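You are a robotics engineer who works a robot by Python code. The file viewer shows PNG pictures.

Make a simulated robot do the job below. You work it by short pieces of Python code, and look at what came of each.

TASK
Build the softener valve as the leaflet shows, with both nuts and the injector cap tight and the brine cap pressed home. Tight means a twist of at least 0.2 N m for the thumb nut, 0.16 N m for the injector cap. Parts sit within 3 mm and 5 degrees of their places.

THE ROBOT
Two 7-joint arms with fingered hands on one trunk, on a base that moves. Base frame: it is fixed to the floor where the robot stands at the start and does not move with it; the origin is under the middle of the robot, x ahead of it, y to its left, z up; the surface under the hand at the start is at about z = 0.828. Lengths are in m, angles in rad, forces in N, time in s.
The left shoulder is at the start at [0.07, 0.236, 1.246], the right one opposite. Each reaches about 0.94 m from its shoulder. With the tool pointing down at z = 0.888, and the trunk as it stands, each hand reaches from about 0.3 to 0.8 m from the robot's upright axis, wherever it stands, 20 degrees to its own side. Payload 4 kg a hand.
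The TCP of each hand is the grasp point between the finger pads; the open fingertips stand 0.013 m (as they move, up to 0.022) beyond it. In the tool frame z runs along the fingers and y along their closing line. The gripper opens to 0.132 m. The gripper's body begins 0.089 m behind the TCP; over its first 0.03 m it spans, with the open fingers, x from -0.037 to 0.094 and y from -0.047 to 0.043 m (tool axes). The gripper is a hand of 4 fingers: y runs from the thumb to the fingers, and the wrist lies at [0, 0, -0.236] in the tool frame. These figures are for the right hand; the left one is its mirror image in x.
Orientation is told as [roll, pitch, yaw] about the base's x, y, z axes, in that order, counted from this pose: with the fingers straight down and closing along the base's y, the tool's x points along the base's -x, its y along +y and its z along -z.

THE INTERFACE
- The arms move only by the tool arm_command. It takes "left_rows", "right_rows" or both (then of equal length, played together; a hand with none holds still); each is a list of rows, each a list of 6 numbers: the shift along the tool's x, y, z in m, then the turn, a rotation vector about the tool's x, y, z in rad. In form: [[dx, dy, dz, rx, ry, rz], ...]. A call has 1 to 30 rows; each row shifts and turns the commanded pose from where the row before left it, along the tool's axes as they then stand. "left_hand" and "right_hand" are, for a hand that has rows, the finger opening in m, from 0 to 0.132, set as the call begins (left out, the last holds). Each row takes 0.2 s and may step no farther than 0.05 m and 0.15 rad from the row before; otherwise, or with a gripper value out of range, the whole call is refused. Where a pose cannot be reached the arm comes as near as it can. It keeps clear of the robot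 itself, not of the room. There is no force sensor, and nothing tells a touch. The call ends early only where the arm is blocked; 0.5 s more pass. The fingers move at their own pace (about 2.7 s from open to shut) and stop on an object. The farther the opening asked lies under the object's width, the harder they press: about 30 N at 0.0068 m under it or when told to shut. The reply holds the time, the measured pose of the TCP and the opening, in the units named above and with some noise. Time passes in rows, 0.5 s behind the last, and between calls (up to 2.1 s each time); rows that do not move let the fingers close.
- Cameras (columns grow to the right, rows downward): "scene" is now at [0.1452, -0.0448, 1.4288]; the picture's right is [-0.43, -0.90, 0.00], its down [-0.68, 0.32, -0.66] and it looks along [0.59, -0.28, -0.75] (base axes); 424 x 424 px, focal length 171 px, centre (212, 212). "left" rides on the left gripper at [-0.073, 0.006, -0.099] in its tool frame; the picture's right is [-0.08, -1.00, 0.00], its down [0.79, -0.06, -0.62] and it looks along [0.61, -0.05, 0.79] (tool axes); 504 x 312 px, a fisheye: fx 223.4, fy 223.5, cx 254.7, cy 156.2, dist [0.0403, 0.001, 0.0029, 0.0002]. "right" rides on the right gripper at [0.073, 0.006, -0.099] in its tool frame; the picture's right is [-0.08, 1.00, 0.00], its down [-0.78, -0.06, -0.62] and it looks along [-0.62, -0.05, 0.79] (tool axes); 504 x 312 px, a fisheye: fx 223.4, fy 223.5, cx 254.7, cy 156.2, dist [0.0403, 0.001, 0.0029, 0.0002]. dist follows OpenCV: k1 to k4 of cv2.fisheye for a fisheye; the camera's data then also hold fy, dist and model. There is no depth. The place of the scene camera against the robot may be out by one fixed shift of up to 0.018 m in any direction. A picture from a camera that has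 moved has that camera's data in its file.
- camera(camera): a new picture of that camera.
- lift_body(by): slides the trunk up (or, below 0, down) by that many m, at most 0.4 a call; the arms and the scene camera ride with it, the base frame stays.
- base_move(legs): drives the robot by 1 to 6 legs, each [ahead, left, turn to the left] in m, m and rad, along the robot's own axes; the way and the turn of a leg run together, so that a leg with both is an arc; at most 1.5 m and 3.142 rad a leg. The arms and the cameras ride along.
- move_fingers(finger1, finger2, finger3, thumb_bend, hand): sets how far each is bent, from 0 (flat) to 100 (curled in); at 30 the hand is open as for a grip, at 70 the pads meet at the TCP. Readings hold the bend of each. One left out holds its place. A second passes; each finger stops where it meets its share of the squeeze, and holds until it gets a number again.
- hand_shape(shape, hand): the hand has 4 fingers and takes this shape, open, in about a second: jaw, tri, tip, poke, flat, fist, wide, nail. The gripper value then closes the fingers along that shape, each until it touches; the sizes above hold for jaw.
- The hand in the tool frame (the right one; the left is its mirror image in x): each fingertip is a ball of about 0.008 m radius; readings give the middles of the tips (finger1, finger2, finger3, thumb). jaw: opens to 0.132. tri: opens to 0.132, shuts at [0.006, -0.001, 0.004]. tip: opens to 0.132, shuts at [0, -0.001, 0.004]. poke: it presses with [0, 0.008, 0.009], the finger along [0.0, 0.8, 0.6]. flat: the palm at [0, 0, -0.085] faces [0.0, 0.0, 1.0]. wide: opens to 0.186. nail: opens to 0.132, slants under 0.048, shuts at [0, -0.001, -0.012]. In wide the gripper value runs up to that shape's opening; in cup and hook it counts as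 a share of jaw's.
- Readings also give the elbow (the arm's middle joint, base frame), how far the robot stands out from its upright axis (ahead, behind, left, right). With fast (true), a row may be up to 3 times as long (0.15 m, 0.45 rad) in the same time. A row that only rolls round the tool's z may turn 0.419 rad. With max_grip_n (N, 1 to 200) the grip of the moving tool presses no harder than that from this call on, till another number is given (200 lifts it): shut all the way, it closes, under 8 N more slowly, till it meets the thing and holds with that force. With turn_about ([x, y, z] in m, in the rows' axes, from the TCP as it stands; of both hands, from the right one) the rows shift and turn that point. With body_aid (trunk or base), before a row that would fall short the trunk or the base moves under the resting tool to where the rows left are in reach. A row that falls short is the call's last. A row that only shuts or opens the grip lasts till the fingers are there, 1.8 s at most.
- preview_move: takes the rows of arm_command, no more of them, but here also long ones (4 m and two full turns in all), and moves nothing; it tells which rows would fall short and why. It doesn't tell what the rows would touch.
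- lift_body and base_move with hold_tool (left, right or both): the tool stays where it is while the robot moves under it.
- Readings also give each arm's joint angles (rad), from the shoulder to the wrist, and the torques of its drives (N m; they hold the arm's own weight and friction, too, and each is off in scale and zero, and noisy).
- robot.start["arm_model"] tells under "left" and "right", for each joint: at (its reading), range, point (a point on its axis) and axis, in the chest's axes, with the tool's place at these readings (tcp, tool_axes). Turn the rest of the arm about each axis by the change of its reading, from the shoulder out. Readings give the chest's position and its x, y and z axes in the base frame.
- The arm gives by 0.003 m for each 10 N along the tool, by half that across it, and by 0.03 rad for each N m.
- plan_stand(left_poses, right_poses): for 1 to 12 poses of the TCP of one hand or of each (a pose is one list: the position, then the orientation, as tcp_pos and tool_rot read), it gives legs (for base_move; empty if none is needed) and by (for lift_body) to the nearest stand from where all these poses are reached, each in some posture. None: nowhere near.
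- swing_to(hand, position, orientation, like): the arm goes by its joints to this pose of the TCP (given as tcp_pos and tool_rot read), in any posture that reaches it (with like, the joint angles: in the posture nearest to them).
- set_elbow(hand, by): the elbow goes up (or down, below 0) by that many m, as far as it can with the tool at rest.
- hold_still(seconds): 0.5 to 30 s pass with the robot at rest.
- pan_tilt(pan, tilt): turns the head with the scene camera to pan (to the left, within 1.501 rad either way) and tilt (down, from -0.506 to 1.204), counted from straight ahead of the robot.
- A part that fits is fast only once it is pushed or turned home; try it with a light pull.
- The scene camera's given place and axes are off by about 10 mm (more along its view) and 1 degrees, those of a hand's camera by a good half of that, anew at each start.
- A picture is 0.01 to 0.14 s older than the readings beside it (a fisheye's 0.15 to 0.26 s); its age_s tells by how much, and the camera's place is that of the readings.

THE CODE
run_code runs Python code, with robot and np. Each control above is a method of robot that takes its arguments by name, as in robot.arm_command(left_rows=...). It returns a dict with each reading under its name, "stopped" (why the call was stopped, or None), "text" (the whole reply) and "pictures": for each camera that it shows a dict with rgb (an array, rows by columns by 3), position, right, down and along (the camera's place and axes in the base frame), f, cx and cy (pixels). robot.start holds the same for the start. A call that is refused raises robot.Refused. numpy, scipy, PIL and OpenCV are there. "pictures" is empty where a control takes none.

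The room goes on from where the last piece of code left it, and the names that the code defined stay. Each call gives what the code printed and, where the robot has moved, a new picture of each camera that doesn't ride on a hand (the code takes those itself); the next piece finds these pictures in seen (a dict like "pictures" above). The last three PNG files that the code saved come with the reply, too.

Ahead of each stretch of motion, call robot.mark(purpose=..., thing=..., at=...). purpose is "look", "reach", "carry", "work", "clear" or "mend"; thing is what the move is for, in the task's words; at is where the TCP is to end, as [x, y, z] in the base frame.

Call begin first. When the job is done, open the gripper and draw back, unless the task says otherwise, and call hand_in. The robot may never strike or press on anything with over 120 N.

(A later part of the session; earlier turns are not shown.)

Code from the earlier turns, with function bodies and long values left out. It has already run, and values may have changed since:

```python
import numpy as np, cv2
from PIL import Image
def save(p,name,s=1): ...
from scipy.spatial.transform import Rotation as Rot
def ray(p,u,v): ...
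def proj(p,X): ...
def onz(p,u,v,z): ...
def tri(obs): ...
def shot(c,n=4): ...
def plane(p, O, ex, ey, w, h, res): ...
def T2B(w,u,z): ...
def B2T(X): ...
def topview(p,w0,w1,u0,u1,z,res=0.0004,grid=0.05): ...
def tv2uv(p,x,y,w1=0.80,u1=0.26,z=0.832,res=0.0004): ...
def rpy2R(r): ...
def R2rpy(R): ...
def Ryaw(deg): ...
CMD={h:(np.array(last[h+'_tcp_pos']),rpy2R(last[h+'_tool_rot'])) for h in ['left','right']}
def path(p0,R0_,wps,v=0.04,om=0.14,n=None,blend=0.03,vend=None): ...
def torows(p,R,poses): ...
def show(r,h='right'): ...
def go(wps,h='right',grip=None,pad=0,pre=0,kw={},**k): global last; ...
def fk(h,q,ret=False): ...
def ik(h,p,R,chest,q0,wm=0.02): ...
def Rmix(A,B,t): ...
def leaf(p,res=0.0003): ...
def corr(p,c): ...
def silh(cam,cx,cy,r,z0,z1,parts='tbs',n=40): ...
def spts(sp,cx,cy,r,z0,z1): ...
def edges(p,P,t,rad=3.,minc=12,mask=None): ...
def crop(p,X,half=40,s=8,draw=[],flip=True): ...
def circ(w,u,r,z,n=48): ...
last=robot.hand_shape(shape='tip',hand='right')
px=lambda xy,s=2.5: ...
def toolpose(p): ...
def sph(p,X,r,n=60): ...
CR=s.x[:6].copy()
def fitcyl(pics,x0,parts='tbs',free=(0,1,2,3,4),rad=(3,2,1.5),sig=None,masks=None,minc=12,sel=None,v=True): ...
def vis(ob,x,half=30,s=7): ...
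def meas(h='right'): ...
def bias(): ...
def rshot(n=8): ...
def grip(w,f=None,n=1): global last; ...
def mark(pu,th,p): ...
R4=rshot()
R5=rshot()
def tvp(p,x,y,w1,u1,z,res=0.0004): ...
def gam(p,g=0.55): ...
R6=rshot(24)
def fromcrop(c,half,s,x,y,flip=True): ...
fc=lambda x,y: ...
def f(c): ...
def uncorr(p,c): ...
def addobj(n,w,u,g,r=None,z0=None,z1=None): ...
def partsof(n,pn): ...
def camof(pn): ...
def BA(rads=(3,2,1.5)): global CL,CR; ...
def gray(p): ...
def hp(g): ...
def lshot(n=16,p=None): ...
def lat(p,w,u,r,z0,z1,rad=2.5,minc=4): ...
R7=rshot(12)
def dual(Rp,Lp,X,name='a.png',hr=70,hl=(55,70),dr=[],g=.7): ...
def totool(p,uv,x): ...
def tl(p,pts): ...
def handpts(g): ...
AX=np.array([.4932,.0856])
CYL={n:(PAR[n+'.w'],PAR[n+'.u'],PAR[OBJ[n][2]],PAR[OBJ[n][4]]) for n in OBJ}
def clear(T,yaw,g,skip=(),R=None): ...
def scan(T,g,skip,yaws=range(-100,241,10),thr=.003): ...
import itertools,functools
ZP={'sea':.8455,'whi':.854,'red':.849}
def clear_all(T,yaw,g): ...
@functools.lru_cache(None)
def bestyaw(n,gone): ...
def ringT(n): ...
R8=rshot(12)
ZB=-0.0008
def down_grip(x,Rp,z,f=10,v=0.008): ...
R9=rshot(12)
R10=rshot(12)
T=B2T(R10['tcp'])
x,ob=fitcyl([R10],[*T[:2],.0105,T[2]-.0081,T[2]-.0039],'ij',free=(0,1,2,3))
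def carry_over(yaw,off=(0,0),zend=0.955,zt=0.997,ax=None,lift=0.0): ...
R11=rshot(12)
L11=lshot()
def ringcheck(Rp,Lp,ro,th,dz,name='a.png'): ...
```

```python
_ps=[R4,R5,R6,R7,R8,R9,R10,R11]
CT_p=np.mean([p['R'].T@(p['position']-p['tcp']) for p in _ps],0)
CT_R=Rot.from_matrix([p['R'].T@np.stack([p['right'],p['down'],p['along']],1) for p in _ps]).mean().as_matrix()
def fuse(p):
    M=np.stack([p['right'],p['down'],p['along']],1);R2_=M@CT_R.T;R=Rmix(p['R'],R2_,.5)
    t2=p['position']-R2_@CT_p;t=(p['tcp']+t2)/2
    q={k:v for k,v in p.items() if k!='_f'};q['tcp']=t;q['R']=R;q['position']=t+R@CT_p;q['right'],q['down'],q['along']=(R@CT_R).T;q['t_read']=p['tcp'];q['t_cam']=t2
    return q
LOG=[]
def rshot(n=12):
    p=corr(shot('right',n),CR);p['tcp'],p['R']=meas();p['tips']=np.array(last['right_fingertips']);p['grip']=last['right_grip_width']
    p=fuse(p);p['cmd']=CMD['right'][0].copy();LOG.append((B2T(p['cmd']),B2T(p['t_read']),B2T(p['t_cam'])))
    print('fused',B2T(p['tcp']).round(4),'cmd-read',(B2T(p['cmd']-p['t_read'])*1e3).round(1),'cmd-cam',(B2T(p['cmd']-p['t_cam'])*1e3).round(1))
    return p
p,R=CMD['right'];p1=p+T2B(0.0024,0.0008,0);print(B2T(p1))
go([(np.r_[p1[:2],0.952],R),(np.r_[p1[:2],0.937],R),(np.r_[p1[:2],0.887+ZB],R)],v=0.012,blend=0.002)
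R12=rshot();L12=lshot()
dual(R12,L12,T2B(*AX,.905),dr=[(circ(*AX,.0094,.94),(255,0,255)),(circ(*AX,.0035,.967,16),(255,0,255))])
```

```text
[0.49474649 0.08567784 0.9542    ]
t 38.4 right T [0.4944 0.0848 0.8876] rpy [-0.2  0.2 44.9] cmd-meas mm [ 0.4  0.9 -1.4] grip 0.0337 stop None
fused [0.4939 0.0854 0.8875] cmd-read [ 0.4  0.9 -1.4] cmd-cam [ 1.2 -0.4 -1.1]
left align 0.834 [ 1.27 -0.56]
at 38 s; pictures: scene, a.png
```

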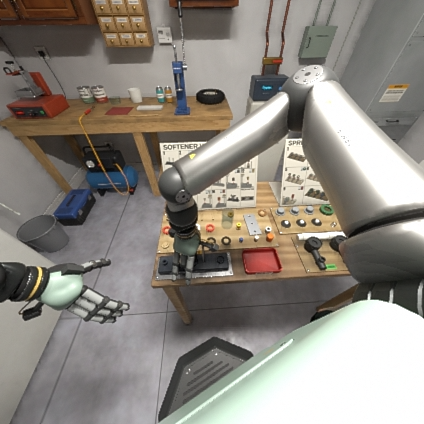

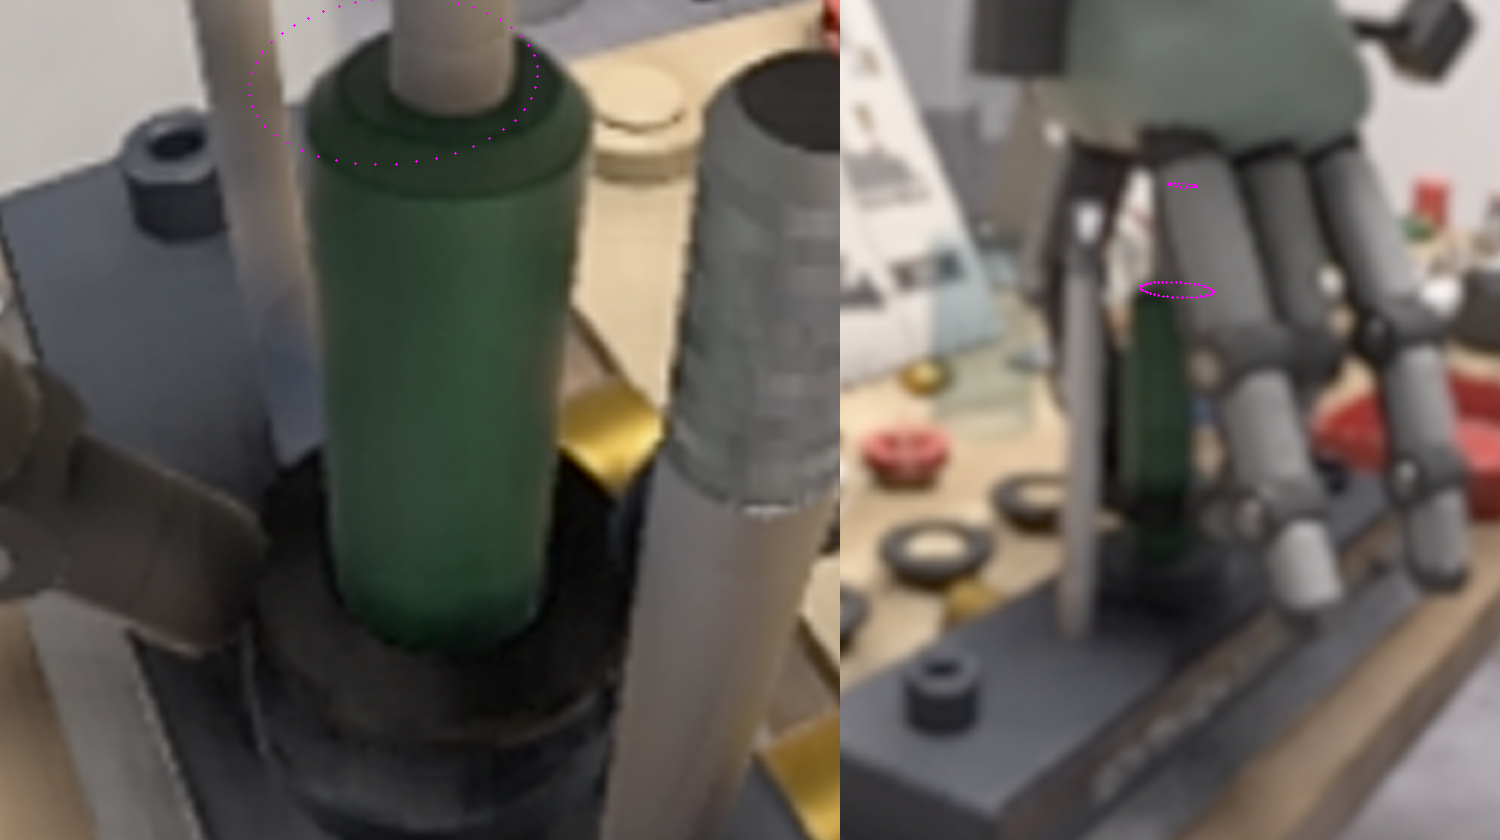

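```python
def gone(n):
    w,u,r,z=CYL[n];CYL[n]=(w,u,.0145,.842) if n[:3] in('sea','red','whi') else (w,u,r,.836 if n not in('sleeve','cap','orange','nutL','nutR','screen') else .83)
gone('seal1');ZP['whi']=.852
SAG=False
_hp=handpts
def handpts(g):
    P=_hp(g)
    if SAG:
        ex=[]
        for x in(.023,-.023):
            c=[(x,.081,.004,.008),(x,.074,-.021,.0095),(x,.057,-.052,.012)]
            for a,b in zip(c[:-1],c[1:]): ex+=list(np.linspace(a,b,9))
        P=np.vstack([P,ex])
    return P
def scan2(n,T=None,g=None,yaws=range(-90,241,5),thr=.005):
    global SAG
    T=ringT(n) if T is None else T;g=g or 2*CYL[n][2]+.008
    for SAG in(False,True): scan(T,g,[n],yaws,thr)
    SAG=False
scan2('white2');scan2('white1')
```

```text
-55:7 -50:6 5:7 10:8 15:8 20:8 25:9 30:7 45:8 110:5 115:8 120:8 125:8 130:6 190:9 195:13 200:15 205:15 210:15 215:11 220:6
    
    -65:6 -60:8 -55:9 -50:6 0:5 5:7 10:9 15:7 50:5 120:7 125:8 130:6
    -65:6 -60:8 -55:5
at 38 s; pictures: none, as the robot has not moved
```

```python
CB=np.array([0.0006,0.0001,-0.0012])   # command minus true, table axes
def to_part(T,yaw,thing,hover=.02,zt=.997,g=None,via=None):
    mark('reach',thing,T2B(*T));p,R=CMD['right'];t=T2B(*(np.array(T)+CB));Rt=Ryaw(yaw)
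    return go([(np.r_[p[:2],zt],R),(np.r_[t[:2],zt-.012],Rt),(t+[0,0,hover],Rt)],v=0.045,blend=0.025,grip=g)
mark('clear','seal',CMD['right'][0])
grip(0.045,200,n=1)
to_part(ringT('white2'),25,'white spacer')
R13=rshot();L13=lshot()
T=ringT('white2')
x,ob=fitcyl([R13],[*T[:2],.0176,.839,.8537],'T',free=(0,1,2))
def look(Rp,Lp,X,dr=[],name='a.png'):
    a=crop(gam(Rp,.7),X,(70,70),6,dr);b=crop(gam(Lp,.7),T2B(*AX,.91),(41,52.5),8)
    Image.fromarray(np.hstack([a,b])).save(name)
look(R13,L13,T2B(*T),[(circ(x[0],x[1],x[2],x[4]),(255,0,255))])
```

```text
t 39.9 right T [0.4947 0.0848 0.8879] rpy [-0.2  0.1 44.9] cmd-meas mm [ 0.1  0.9 -1.7] grip 0.0447 stop None
[-0.0001, 0.0312, 0.0052] [0.0003, -0.0324, 0.0044]
t 42.5 right T [0.6472 0.0737 0.8726] rpy [ 0.2  0.  25. ] cmd-meas mm [ 1.1 -2.  -1.8] grip 0.0448 stop None
fused [0.6469 0.0732 0.8728] cmd-read [ 1.1 -2.  -1.8] cmd-cam [ 1.7 -0.9 -2.2]
left align 0.981 [ 1.4  -0.61]
[0.6473 0.0725 0.0178 0.839  0.8537] med res 0.15 n 43
at 42 s; pictures: scene, a.png
```

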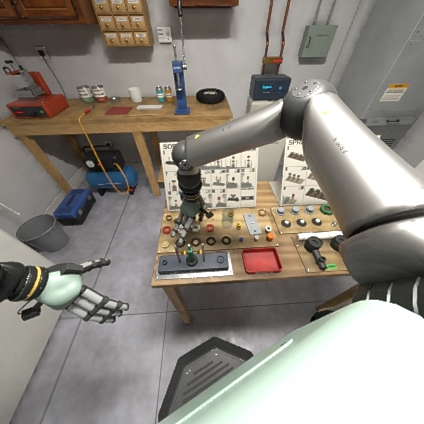

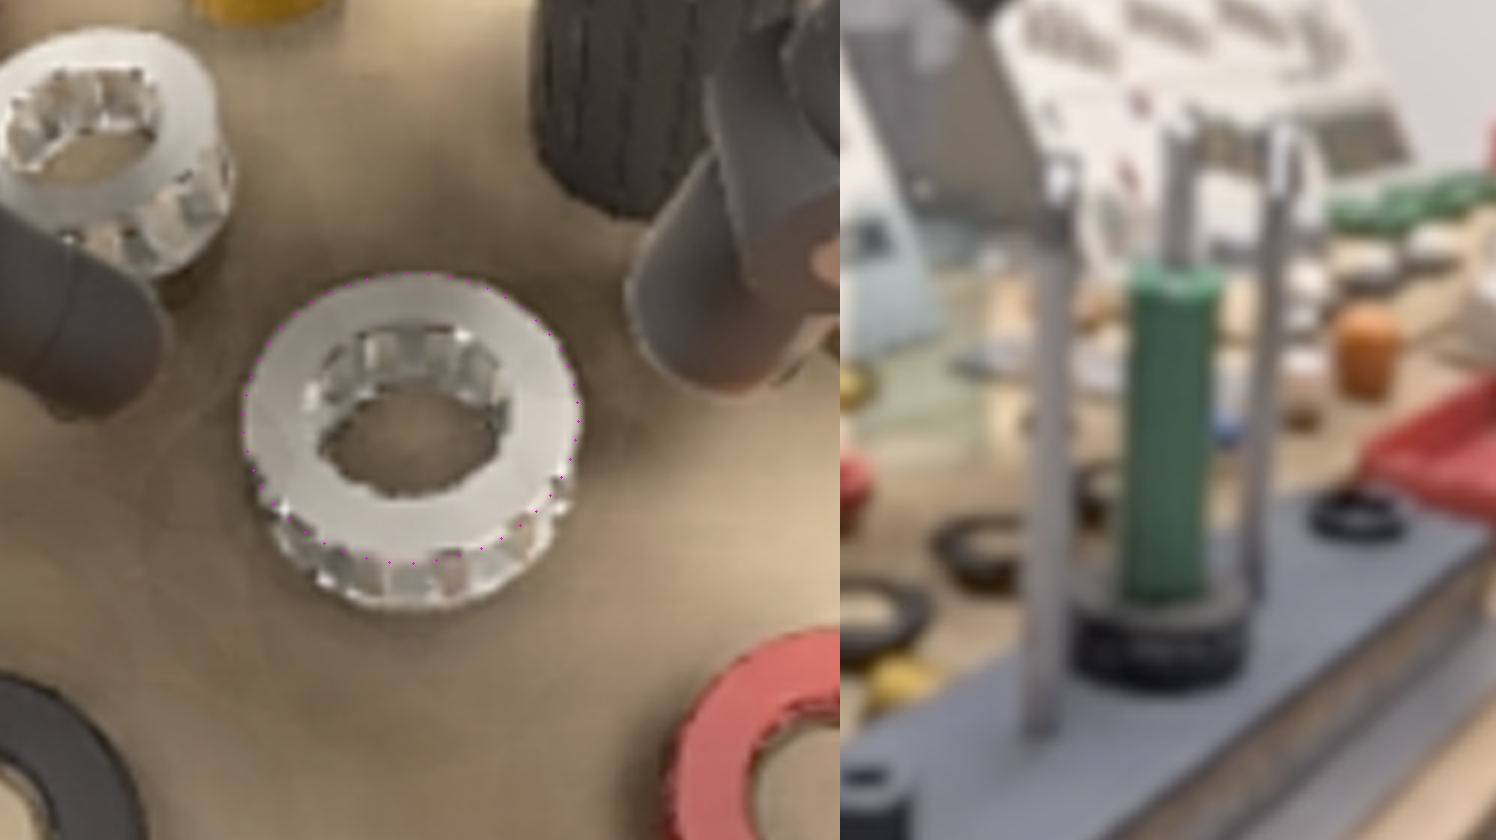

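```python
CB=np.array([0.0007,-0.0002,-0.0014])
def down_grip(x,Rp,z,g,v=0.009,f=None):
    p,R=CMD['right'];rel=B2T(p-Rp['tcp'])
    t=T2B(*(np.array([x[0],x[1],z])+.65*CB+.35*rel))
    go([(np.r_[t[:2],(p[2]+t[2])/2],R),(t,R)],v=v,blend=0.004)
    grip(g,f,n=1)
down_grip(x,R13,.852,0.029)
print(last['right_fingertips'])
R14=rshot();L14=lshot()
T=B2T(R14['tcp'])
x,ob=fitcyl([R14],[*T[:2],.0178,.839,.8537],'T',free=(0,1,2))
look(R14,L14,T2B(*T),[(circ(x[0],x[1],x[2],x[4]),(255,0,255))])
```

```text
t 43.5 right T [0.6469 0.0729 0.8528] rpy [ 0.2  0.  25. ] cmd-meas mm [ 1.3 -1.  -2.4] grip 0.0448 stop None
t 45.0 right T [0.647  0.0729 0.8531] rpy [ 0.2 -0.1 25. ] cmd-meas mm [ 1.2 -1.  -2.7] grip 0.0311 stop None
[0.0001, 0.0228, 0.0054] [0.0001, -0.0246, 0.0034]
[[0.023, 0.0881, -0.0006], [0.0001, 0.0228, 0.0054], [-0.0235, 0.0912, -0.0035], [0.0001, -0.0246, 0.0034]]
fused [0.6473 0.073  0.8525] cmd-read [ 1.2 -1.  -2.7] cmd-cam [ 0.7 -1.1 -1.5]
left align 0.983 [ 1.5  -0.62]
[0.6474 0.0727 0.0178 0.839  0.8537] med res 0.16 n 36
at 45 s; pictures: scene, a.png
```

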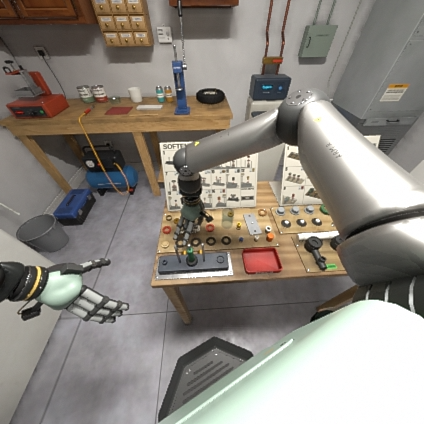

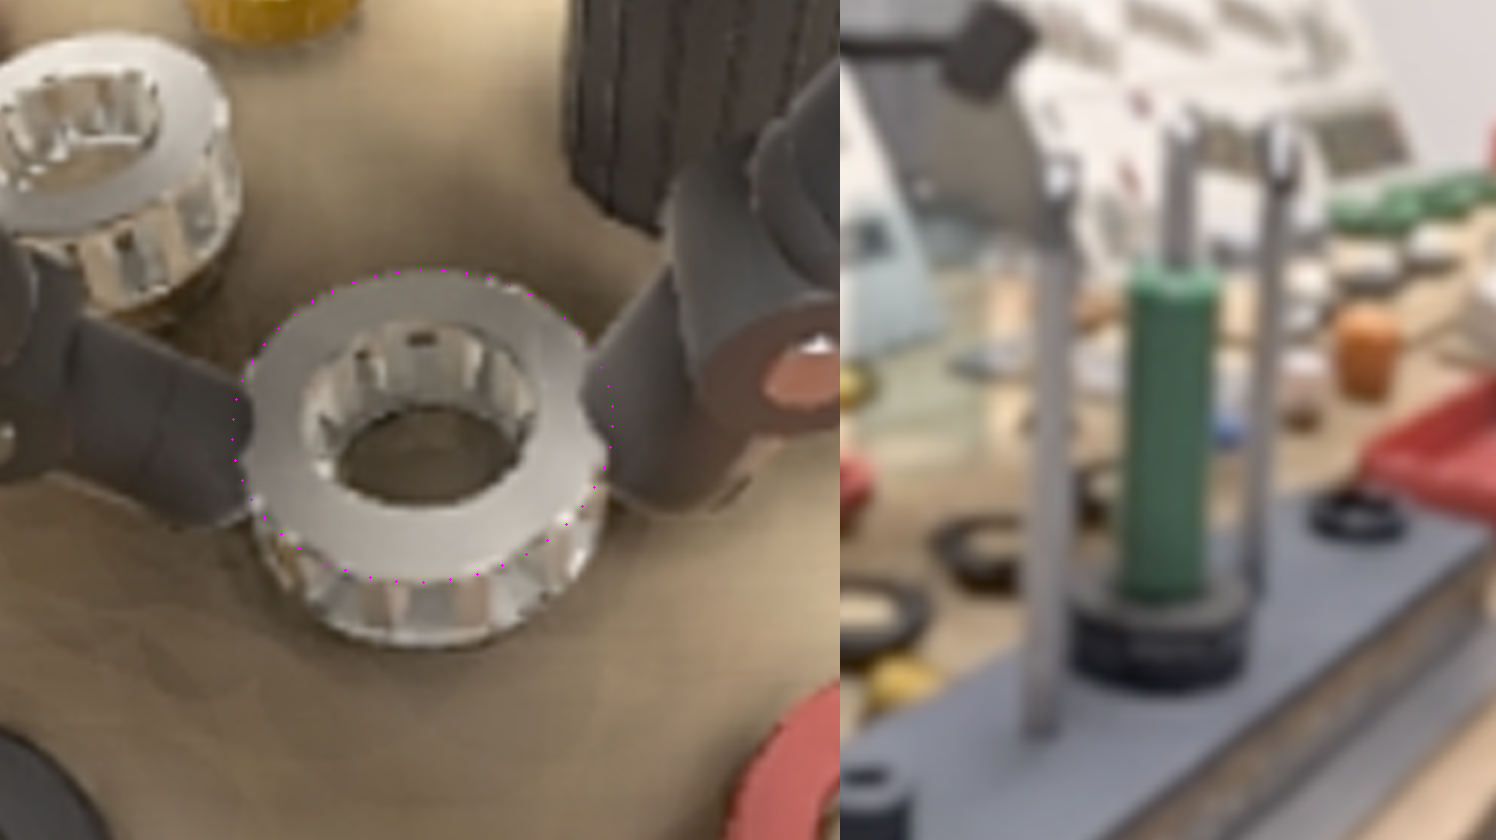

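```python
import warnings;warnings.filterwarnings('ignore')
def carry_over(yaw,zend,thing,off=(0,0),zt=1.0,ax=None,g=None,hold=0,f=None,zfin=None,v=0.04):
    global last
    p,R=CMD['right'];ax=AX if ax is None else ax
    Rt=Ryaw(yaw);t=T2B(*(np.r_[ax,zend]+CB))-Rt@np.array([off[0],off[1],0])
    mark('carry',thing,np.r_[t[:2],zfin or zend])
    pre=[(p+[0,0,1e-4*(i+1)],R) for i in range(hold)]+[(p+[0,0,z],R) for z in(.005,.014)]
    ps=pre+path(*pre[-1],[(np.r_[p[:2],zt],R),(np.r_[t[:2],zt],Rt),(t,Rt)],v=v,blend=0.022)
    kw={}
    if g is not None:kw['right_hand']=g
    if f is not None:kw['max_grip_n']=f
    last=robot.arm_command(right_rows=torows(p,R,ps),**kw);CMD['right']=ps[-1];show(last)
def ringcheck(Rp,Lp,ro,th,dz,parts='tb',name='a.png',zb=.94):
    T=B2T(Rp['tcp']);z1=T[2]+dz
    xo,ob=fitcyl([Rp],[*T[:2],ro,z1-th,z1],parts,free=(0,1,2),minc=5,sig=[.003,.003,.0003,1,1])
    oL,_,lL=lat(Lp,*AX,.0094,.92,.936);oR,_,lR=lat(Rp,*AX,.0035,max(.957,z1+.002),max(.966,z1+.004),rad=4)
    oL2=lat(Lp,*AX,.0035,.946,.96)[0]
    pis=AX+np.linalg.solve([lL,lR],[oL,oR*.85])
    print('barrel L %.1f stem L %.1f stem R %.1f'%(oL*1e3,oL2*1e3,oR*1e3),'piston',pis.round(4),'ring-piston mm',((xo[:2]-pis)*1e3).round(1),'lat R %.1f lat L %.1f'%((xo[:2]-pis)@lR*1e3,(xo[:2]-pis)@lL*1e3))
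    dual(Rp,Lp,T2B(*AX,.945),name,dr=[(circ(*pis,.0094,zb),(255,0,255)),(circ(*pis,.0035,.967,16),(255,0,255)),(circ(*xo[:2],xo[2],z1),(0,255,255))])
    return xo,pis
carry_over(45,0.960,'white spacer',zfin=.888)
R15=rshot();L15=lshot()
xo,pis=ringcheck(R15,L15,.0178,.0147,.0012,'T')
```

```text
t 47.9 right T [0.492  0.0853 0.9596] rpy [-0.3  0.1 45.3] cmd-meas mm [ 1.9  0.1 -1. ] grip 0.0303 stop None
fused [0.4923 0.086  0.9601] cmd-read [ 1.9  0.1 -1. ] cmd-cam [ 1.2 -1.2 -1.9]
left align 0.923 [ 1.23 -0.56]
[0.4919 0.0851 0.0177 0.9466 0.9613] med res 0.22 n 33
barrel L -0.2 stem L -1.8 stem R 1.4 piston [0.4924 0.0868] ring-piston mm [-0.5 -1.7] lat R -0.2 lat L -1.2
at 48 s; pictures: scene, a.png
```

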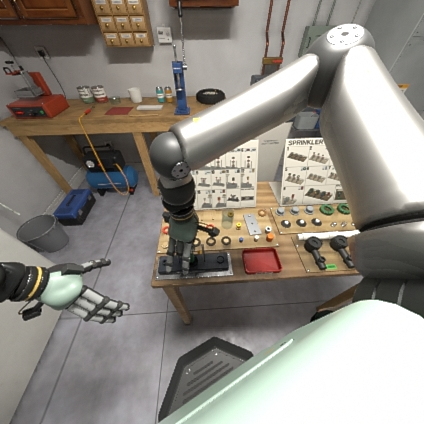

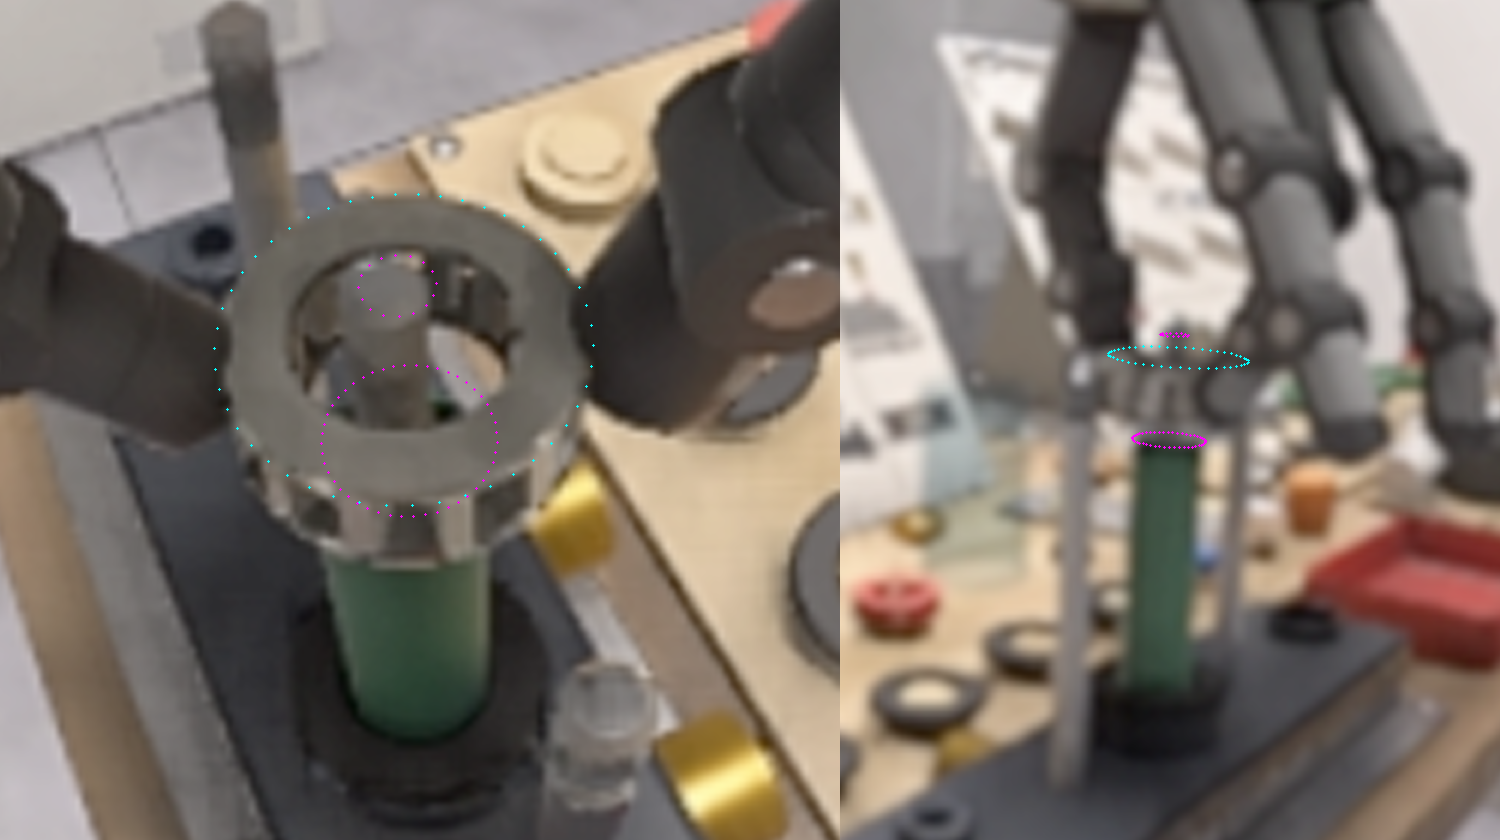

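```python
def slide(d,zfin,v=0.013,zent=None,dfin=None):
    p,R=CMD['right'];p1=p+T2B(d[0],d[1],0);ze=zent or p[2]-.016
    pf=T2B(*(np.r_[AX,zfin]+CB+[0,.0002,0])) if dfin is None else np.r_[(p1+T2B(*dfin,0))[:2],zfin+CB[2]]
    w=[(np.r_[p1[:2],p[2]-.003],R)]
    if ze>zfin+.004:w.append((np.r_[p1[:2],ze],R))
    w.append((pf,R))
    go(w,v=v,blend=0.002)
slide((0,.0009),.8885)
R16=rshot();L16=lshot()
dual(R16,L16,T2B(*AX,.905),dr=[(circ(*AX,.0094,.94),(255,0,255)),(circ(*AX,.0178,.8742),(0,255,255))])
for n in ['seal2','seal3','seal4','seal5']: print(n);gone('white2');scan2(n,thr=.004)
```

```text
t 49.9 right T [0.4929 0.0853 0.8896] rpy [-0.3  0.1 45.3] cmd-meas mm [ 1.   0.3 -2.5] grip 0.0307 stop None
fused [0.4928 0.0857 0.8894] cmd-read [ 1.   0.3 -2.5] cmd-cam [ 1.1 -0.5 -2.1]
left align 0.871 [ 1.35 -0.51]
seal2
    205:6
    
seal3
    
    
seal4
    -70:4 130:4
    
seal5
at 50 s; pictures: scene, a.png
```

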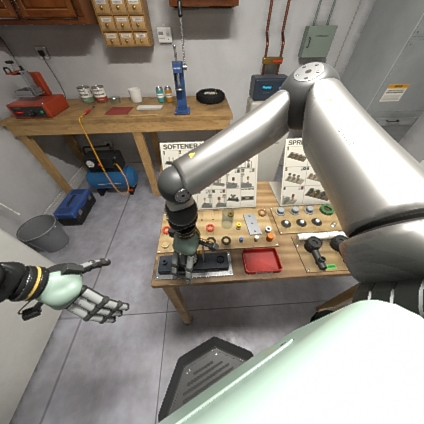

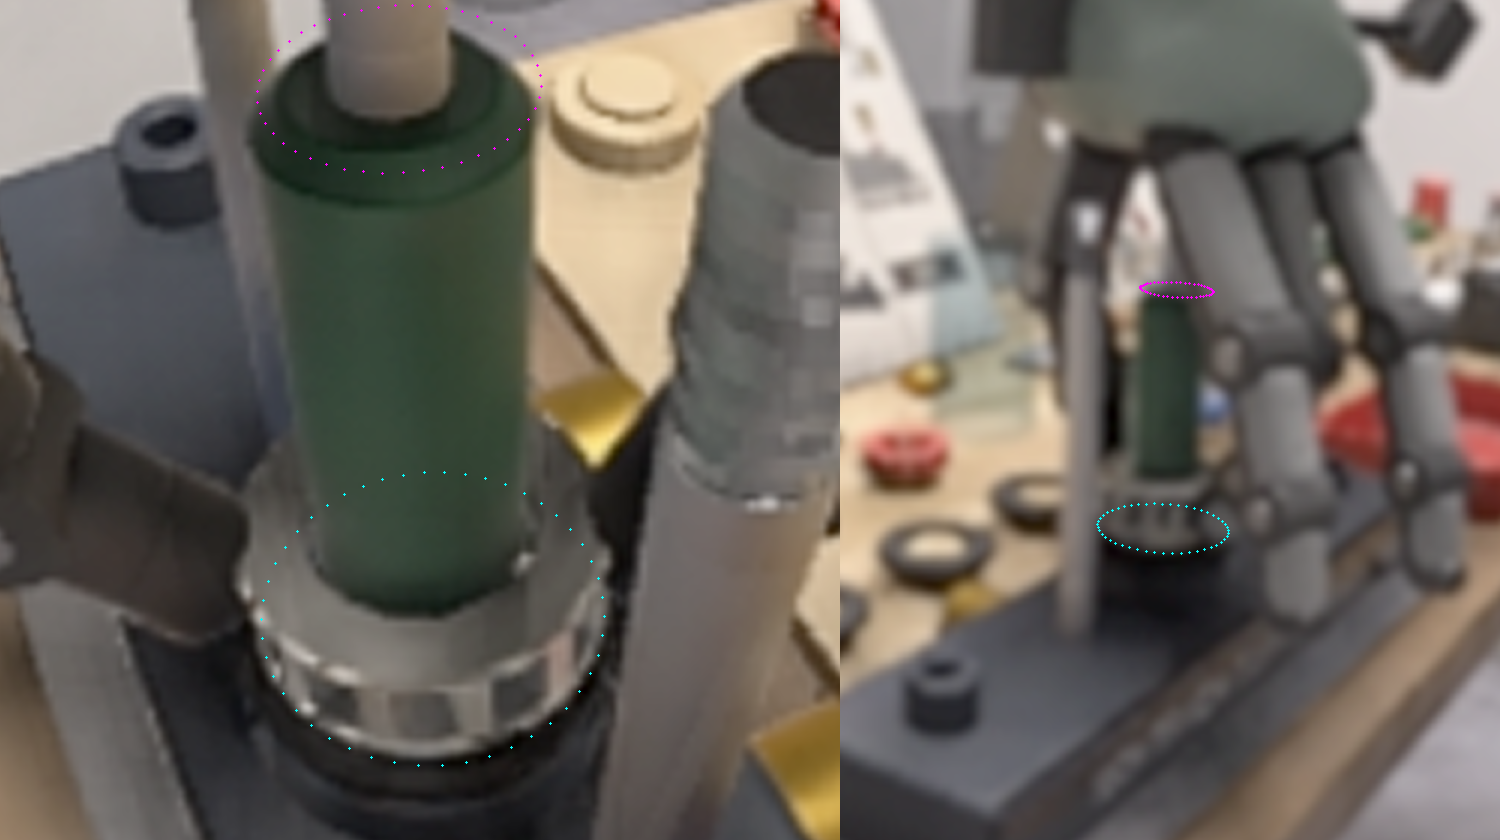

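```python
def handpts(g):
    ch=[[(0,g/2+.008,.005,.008),(0,.0324+(g-.016)*.417,-.013,.0095),(0,.043+(g-.016)*.286,-.046,.012),(0,.03,-.09,.011)],
        [(0,-g/2-.0098,.004,.0095),(0,-.026-(g-.016)*.42,-.017,.011),(0,-.046-(g-.016)*.276,-.044,.013),(0,-.033,-.09,.012)]]
    for x in(.023,-.023):
        ch.append([(x,.1014,-.011,.008),(x,.0845,-.028,.0095),(x,.06,-.055,.012),(x,.03,-.09,.011)])
        if SAG: ch.append([(x,.081,.004,.008),(x,.074,-.021,.0095),(x,.057,-.052,.012)]);ch.append([(x,.081,.004,.008),(x,.09,-.001,.008),(x,.1014,-.011,.008)])
    P=[]
    for c in ch:
        for a,b in zip(c[:-1],c[1:]): P+=list(np.linspace(a,b,9))
    P+=[(x,y,-.089,.004) for x in np.linspace(-.033,.033,9) for y in np.linspace(-.043,.039,11)]
    P+=[(x,y,-.099,.004) for x in np.linspace(.066,.096,5) for y in np.linspace(-.012,.022,5)]
    P+=[(x,y,-.10,.004) for x in np.linspace(.037,.066,5) for y in np.linspace(-.004,.014,3)]
    P+=[(x,y,-.112,.004) for x in np.linspace(-.06,-.037,4) for y in np.linspace(-.012,.012,3)]
    return np.array(P)
def table(n,T=None,g=None,yaws=range(-95,241,5),thr=.004,skip=[]):
    global SAG
    T=ringT(n) if T is None else T;g=g or 2*CYL[n][2]+.007;o=[]
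    for y in yaws:
        SAG=False;c,k=clear(T,y,g,[n]+skip)
        if c>thr:
            SAG=True;c2,k2=clear(T,y,g,[n]+skip);o.append('%d:%.0f %s/%.0f %s'%(y,c*1e3,k,c2*1e3,k2))
    SAG=False;print(n,' | '.join(o))
CYL['stack']=(*AX,.0195,.89)
for n in ['seal2','seal3','seal4','seal5']: table(n)
```

```text
seal2 185:5 seal3/-8 white2 | 190:7 white2/-8 white2 | 195:7 white2/-8 white2 | 200:8 white2/-5 white2 | 205:10 white2/-0 white2 | 210:7 white2/-7 white2 | 215:7 white2/-8 white2 | 220:7 white1/-8 white2
seal3 230:5 red2/-10 red2
seal4 -95:4 red2/-8 white2 | -90:7 red2/-8 white2 | -85:7 white2/-8 white2 | -80:7 white2/-8 white2 | -75:8 white2/-6 white2 | -70:4 piston/0 white2 | -65:5 piston/-7 white2 | -60:5 piston/-8 white2 | 130:5 seal3/-8 body
seal5 -70:4 red2/-4 red2
at 50 s; pictures: none, as the robot has not moved
```

```python
mark('clear','white spacer',CMD['right'][0])
grip(0.046,n=1)
T=ringT('seal4')
to_part(T,-82,'seal')
print(last['right_joint angles'])
R17=rshot();L17=lshot()
x,ob=fitcyl([R17],[*T[:2],.0195,.8385,.8427],'tb',free=(0,1,2))
look(R17,L17,T2B(*T),[(circ(x[0],x[1],x[2],x[4]),(255,0,255))])
```

```text
t 51.4 right T [0.4927 0.0854 0.8899] rpy [-0.3  0.1 45.3] cmd-meas mm [ 1.2  0.2 -2.8] grip 0.0447 stop None
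[0.0007, 0.0307, 0.0056] [0.0, -0.0317, 0.0036]
t 56.4 right T [0.5805 0.0139 0.867 ] rpy [  0.1  -0.1 -82.1] cmd-meas mm [ 1.4 -1.  -2.9] grip 0.0447 stop None
[1.82, 0.654, -2.138, 1.922, -1.119, 0.044, 2.653]
fused [0.5818 0.0134 0.8661] cmd-read [ 1.4 -1.  -2.9] cmd-cam [-1.2  0.  -1. ]
left align 0.982 [ 1.54 -0.66]
[0.5805 0.0135 0.0195 0.8385 0.8427] med res 0.03 n 26
at 56 s; pictures: scene, a.png
```

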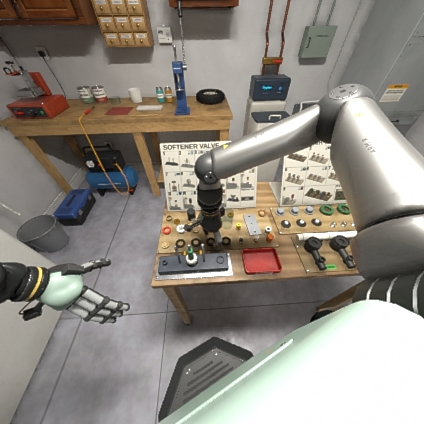

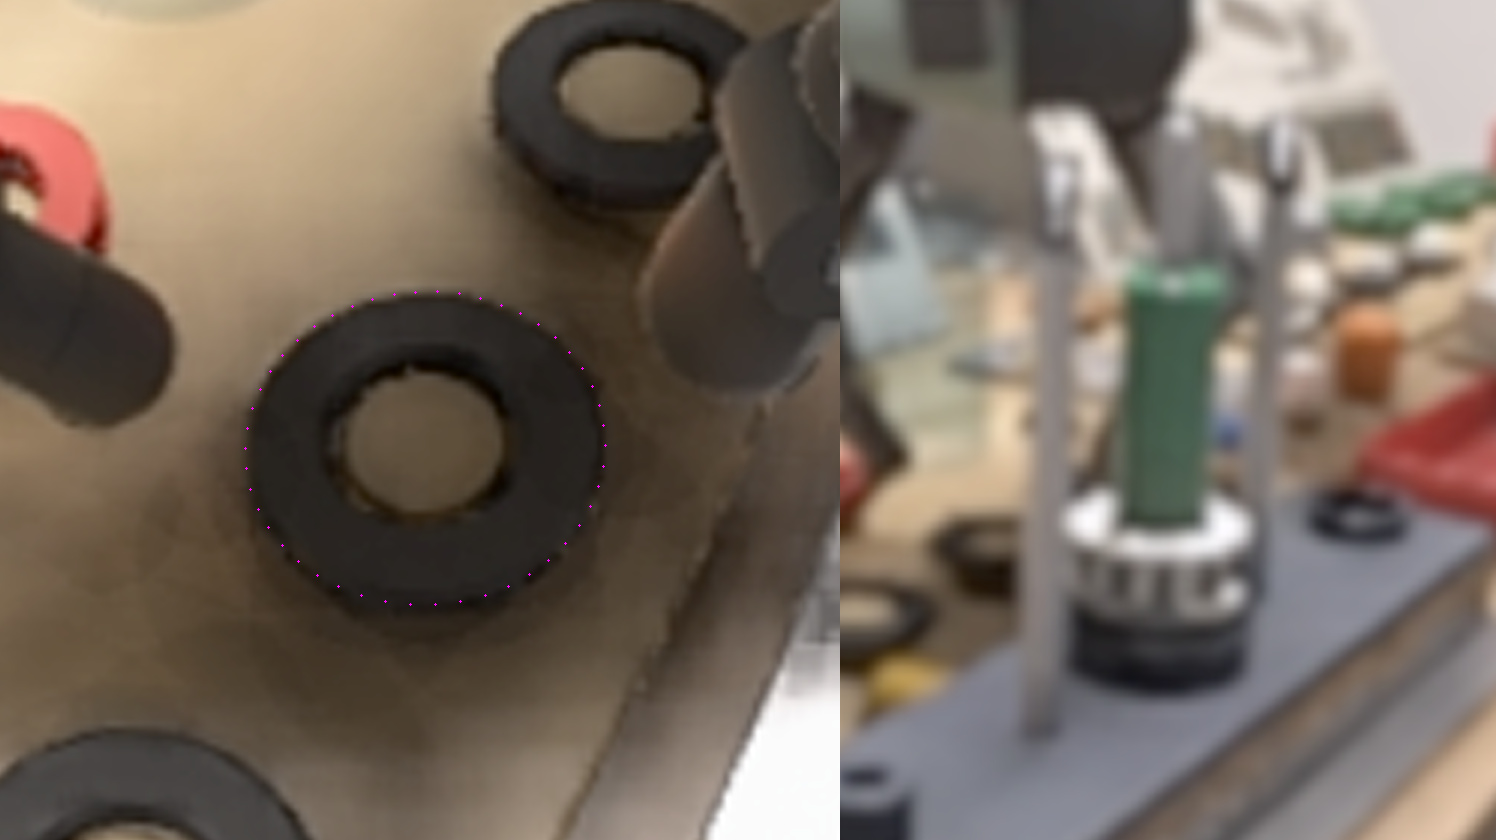

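```python
def down(x,Rp,z,v=0.009,wrel=.4):
    p,R=CMD['right'];rel=B2T(p-Rp['tcp'])
    t=T2B(*(np.array([x[0],x[1],z])+(1-wrel)*CB+wrel*rel))
    go([(np.r_[t[:2],(p[2]+t[2])/2],R),(t,R)],v=v,blend=0.004)
def grip_carry(g,f,yaw,zend,thing,off=(0,0),zt=1.0,ax=None,zfin=None,v=0.04,lift=(.005,.014)):
    global last
    p,R=CMD['right'];ax=AX if ax is None else ax
    Rt=Ryaw(yaw);t=T2B(*(np.r_[ax,zend]+CB))-Rt@np.array([off[0],off[1],0])
    mark('carry',thing,np.r_[t[:2],zfin or zend])
    pre=[(p+[0,0,z],R) for z in lift]
    ps=pre+path(*pre[-1],[(np.r_[p[:2],zt],R),(np.r_[t[:2],zt],Rt),(t,Rt)],v=v,om=.145,blend=0.022)
    rows=[[0.]*6]+torows(p,R,ps);print(len(rows),'rows')
    last=robot.arm_command(right_rows=rows,right_hand=g,max_grip_n=f);CMD['right']=ps[-1];show(last)
CB=np.array([0.0008,-0.0002,-0.0016])
down(x,R17,.8458)
R18=rshot();T=B2T(R18['tcp'])
x,ob=fitcyl([R18],[*T[:2],.0195,.8385,.8427],'tb',free=(0,1,2))
print('off',((x[:2]-T[:2])*1e3).round(1))
if np.hypot(*(x[:2]-T[:2]))<.002 and abs(T[2]-.846)<.0015:
    grip_carry(0,10,45,.955,'seal',zfin=.898);gone('seal4')
    R19=rshot();L19=lshot()
    xo,pis=ringcheck(R19,L19,.0195,.0042,.8427-T[2])
```

```text
t 57.6 right T [0.5809 0.0137 0.8456] rpy [  0.2  -0.2 -82. ] cmd-meas mm [ 0.1 -0.6 -1.5] grip 0.0447 stop None
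fused [0.5819 0.0133 0.8451] cmd-read [ 0.1 -0.6 -1.5] cmd-cam [-1.8  0.2 -0.5]
[0.582  0.014  0.0195 0.8385 0.8427] med res 0.07 n 20
off [0.1 0.7]
25 rows
t 63.7 right T [0.4929 0.0848 0.9553] rpy [-0.1  0.1 45.2] cmd-meas mm [ 1.1  0.6 -1.9] grip 0.035 stop None
fused [0.4931 0.0852 0.955 ] cmd-read [ 1.1  0.6 -1.9] cmd-cam [ 0.8 -0.1 -1.4]
left align 0.907 [ 1.08 -0.58]
[0.4936 0.0849 0.0194 0.9485 0.9527] med res 0.21 n 38
barrel L 0.6 stem L 0.8 stem R 0.6 piston [0.4932 0.0869] ring-piston mm [ 0.4 -2. ] lat R -1.1 lat L -0.6
at 64 s; pictures: scene, a.png
```

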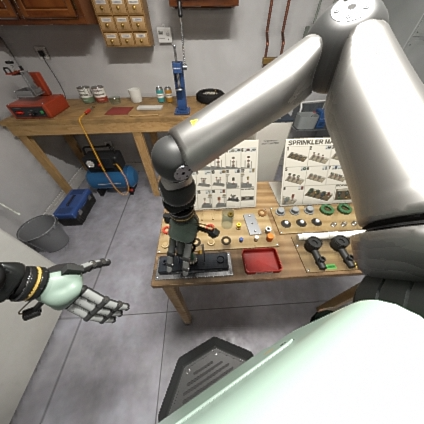

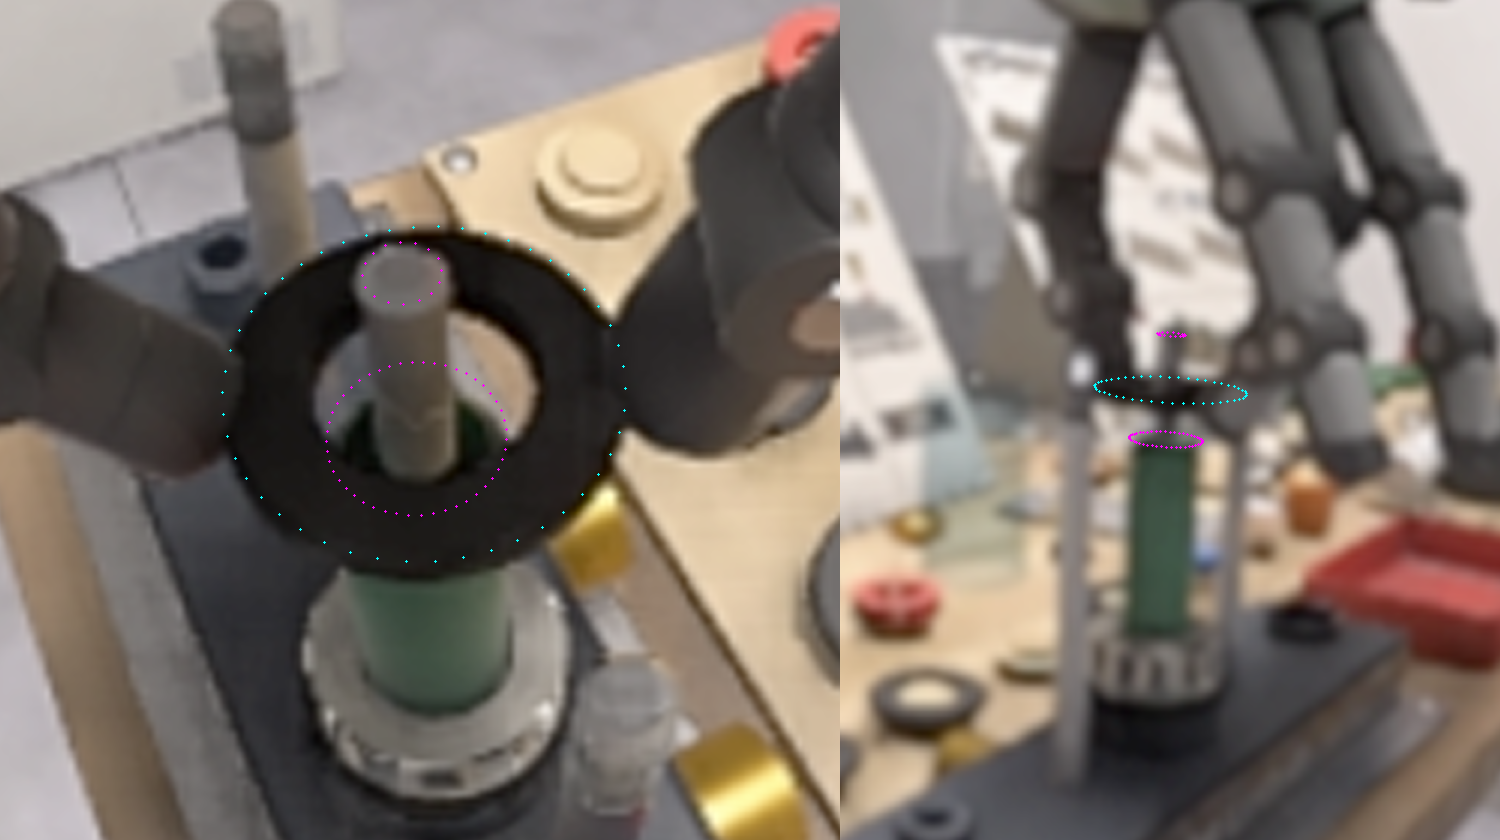

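```python
slide((-.0002,.0009),.898)
R20=rshot();L20=lshot()
dual(R20,L20,T2B(*AX,.905),'b.png',dr=[(circ(*AX,.0094,.94),(255,0,255))])
CYL['stack']=(*AX,.0195,.894)
for n in ['red1','red2']: table(n,thr=.006)
```

```text
t 65.4 right T [0.4931 0.0856 0.8976] rpy [-0.1  0.1 45.2] cmd-meas mm [ 0.9 -0.  -1.2] grip 0.035 stop None
fused [0.4931 0.0854 0.898 ] cmd-read [ 0.9 -0.  -1.2] cmd-cam [ 0.8  0.4 -2. ]
left align 0.788 [ 1.28 -0.59]
red1 -95:9 leaflet/9 leaflet | -90:10 leaflet/10 leaflet | -85:18 seal1/15 leaflet | -80:20 seal1/20 seal1 | -75:20 white1/20 white1 | -70:17 white1/17 white1 | -65:14 white1/14 white1 | -60:11 white1/11 white1 | -55:8 white1/8 white1 | 5:6 white1/6 white1 | 10:9 white1/9 white1 | 15:8 nutL/8 nutL | 20:7 nutL/7 nutL | 25:6 nutL/6 nutL | 30:6 nutL/6 nutL | 35:7 nutL/5 seal1 | 40:8 nutL/1 seal1 | 45:9 nutL/-2 seal1 | 50:11 nutL/-4 seal1 | 55:12 seal1/-3 seal1 | 60:11 seal1/-1 seal1 | 65:10 seal1/3 seal1 | 70:10 seal1/2 seal1 | 75:11 seal1/-2 seal1 | 80:12 seal1/-5 seal2 | 85:10 seal2/-6 seal2 | 90:9 seal2/-6 seal2 | 95:9 seal2/-6 seal2 | 100:9 seal2/-6 seal2 | 105:9 seal2/-6 seal2 | 110:10 seal2/-3 seal2 | 115:9 seal2/-6 seal2 | 120:9 seal2/-6 seal2 | 125:8 white1/-6 seal2 | 220:6 nutL/3 nutL | 225:8 nutL/2 nutL | 230:9 leaflet/3 nutL | 235:9 leaflet/5 nutL | 240:9 leaflet/8 nutL
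red2 25:7 sleeve/-3 seal3 | 45:7 pipe2/-6 seal3 | 50:9 pipe2/-6 seal3 | 75:8 rails/-1 seal4 | 80:8 rails/-5 seal5 | 85:9 rails/-6 seal5 | 90:9 seal5/-6 seal5 | 95:9 seal5/-6 seal5 | 100:9 seal5/-6 seal5 | 105:9 seal5/-6 seal5 | 110:7 sleeve/-4 seal5 | 230:7 sleeve/1 rails | 235:10 rails/1 rails | 240:10 rails/1 rails
at 65 s; pictures: scene, b.png
```

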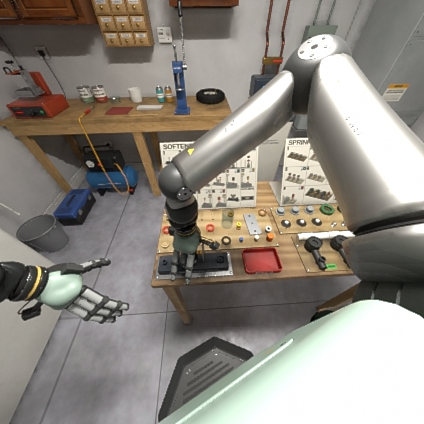

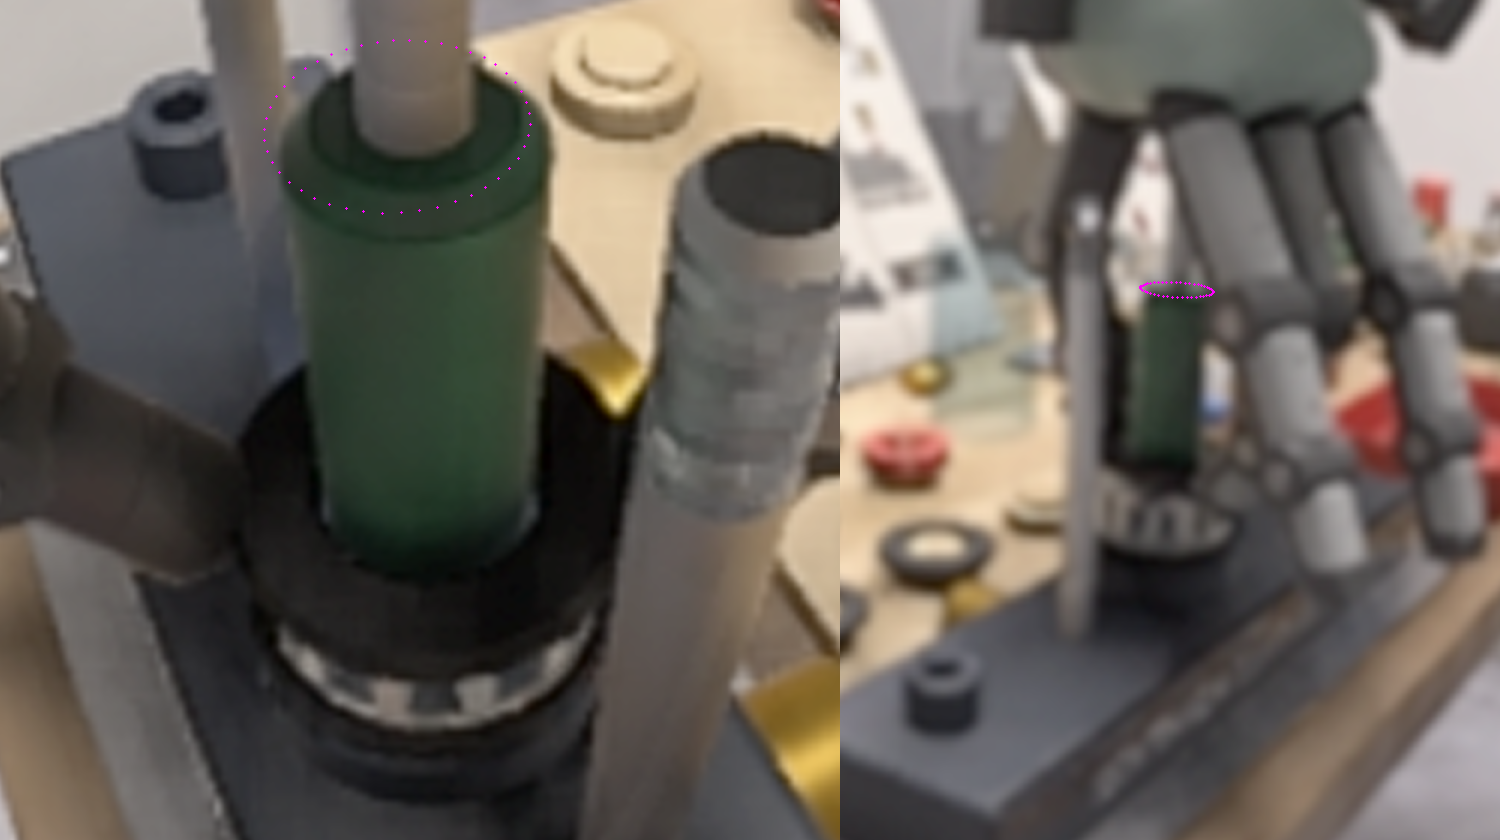

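```python
import copy
rem=['seal2','seal3','seal5','white1','red1','red2']
cache={}
def opts(n,goneset):
    global SAG,CYL
    k=(n,frozenset(goneset))
    if k not in cache:
        sv=dict(CYL)
        for m in goneset:gone(m)
        o=[];fixed=['seal1','seal4','white2','body','rails','pipe1','pipe2']+list(goneset)
        for y in range(-85,241,5):
            SAG=False;c,kk=clear(ringT(n),y,2*sv[n][2]+.007,[n])
            if c>.004:
                SAG=True;c2,k2=clear(ringT(n),y,2*sv[n][2]+.007,[n]+fixed)
                sc=min(c,.008)+min(c2,.002)*.3-abs(y-50)*1.2e-5
                o.append((round(sc*1e3,1),y,round(c*1e3,1),kk,round(c2*1e3,1),k2))
        SAG=False;CYL.clear();CYL.update(sv);cache[k]=max(o) if o else (-9,)
    return cache[k]
res=[]
for ss in itertools.permutations(rem[:3]):
    for rs in itertools.permutations(rem[4:]):
        o=[rs[0],ss[0],'white1',ss[1],rs[1],ss[2]]
        b=[opts(n,o[:i]) for i,n in enumerate(o)];res.append((sum(t[0] for t in b),o,b))
res.sort(key=lambda t:-t[0])
for r in res[:4]:
    print(round(r[0],1))
    for n,t in zip(r[1],r[2]):print('  ',n,[str(a) for a in t])
```

```text
45.0
   red2 ['7.8', '75', '7.9', 'rails', '0.8', 'seal5']
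   seal2 ['6.7', '205', '9.7', 'white2', '8.3', 'white1']
   white1 ['8.1', '10', '10.4', 'cap', '5.3', 'red1']
   seal5 ['6.9', '-50', '7.5', 'red2', '8.6', 'seal3']
   red1 ['8.6', '50', '10.6', 'nutL', '10.6', 'nutL']
   seal3 ['6.9', '180', '7.8', 'seal4', '21.5', 'sleeve']
45.0
   red2 ['7.8', '75', '7.9', 'rails', '0.8', 'seal5']
   seal5 ['6.9', '-50', '7.5', 'red2', '8.6', 'seal3']
   white1 ['8.1', '10', '10.4', 'cap', '5.3', 'red1']
   seal2 ['6.7', '205', '9.7', 'white2', '16.5', 'cap']
   red1 ['8.6', '50', '10.6', 'nutL', '10.6', 'nutL']
   seal3 ['6.9', '180', '7.8', 'seal4', '21.5', 'sleeve']
44.3
   red2 ['7.8', '75', '7.9', 'rails', '0.8', 'seal5']
   seal2 ['6.7', '205', '9.7', 'white2', '8.3', 'white1']
   white1 ['8.1', '10', '10.4', 'cap', '5.3', 'red1']
   seal3 ['6.2', '180', '7.1', 'seal5', '4.2', 'seal5']
   red1 ['8.6', '50', '10.6', 'nutL', '10.6', 'nutL']
   seal5 ['6.9', '-50', '7.5', 'red2', '12.9', 'blue']
44.0
   red2 ['7.8', '75', '7.9', 'rails', '0.8', 'seal5']
   seal3 ['5.4', '195', '6.5', 'red2', '10.1', 'seal2']
   white1 ['8.1', '10', '10.4', 'cap', '5.3', 'red1']
   seal5 ['6.9', '-50', '7.5', 'red2', '12.9', 'blue']
   red1 ['8.6', '50', '10.6', 'nutL', '10.6', 'nutL']
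   seal2 ['7.2', '-45', '7.7', 'seal3', '21.7', 'rodL']
at 65 s; pictures: none, as the robot has not moved
```

```python
ZP['red']=.848
mark('clear','seal',CMD['right'][0])
grip(0.044,n=1)
T=ringT('red2')
to_part(T,76,'red spacer')
R21=rshot();L21=lshot()
x,ob=fitcyl([R21],[*T[:2],.0178,.839,.847],'T',free=(0,1,2))
look(R21,L21,T2B(*T),[(circ(x[0],x[1],x[2],x[4]),(255,0,255)),(circ(x[0],x[1],x[2],x[3]),(0,255,255))])
```

```text
t 66.9 right T [0.4933 0.0849 0.8971] rpy [-0.1  0.1 45.1] cmd-meas mm [ 0.7  0.7 -0.7] grip 0.0439 stop None
[0.0004, 0.0295, 0.0047] [-0.0003, -0.0317, 0.0032]
t 69.7 right T [0.6442 0.0097 0.8682] rpy [-0.2  0.  76. ] cmd-meas mm [ 3.7  1.4 -1.8] grip 0.0439 stop None
fused [0.6449 0.0102 0.8683] cmd-read [ 3.7  1.4 -1.8] cmd-cam [ 2.2  0.3 -1.9]
left align 0.981 [ 1.44 -0.65]
[0.6472 0.0116 0.0177 0.839  0.847 ] med res 0.24 n 30
at 70 s; pictures: scene, a.png
```

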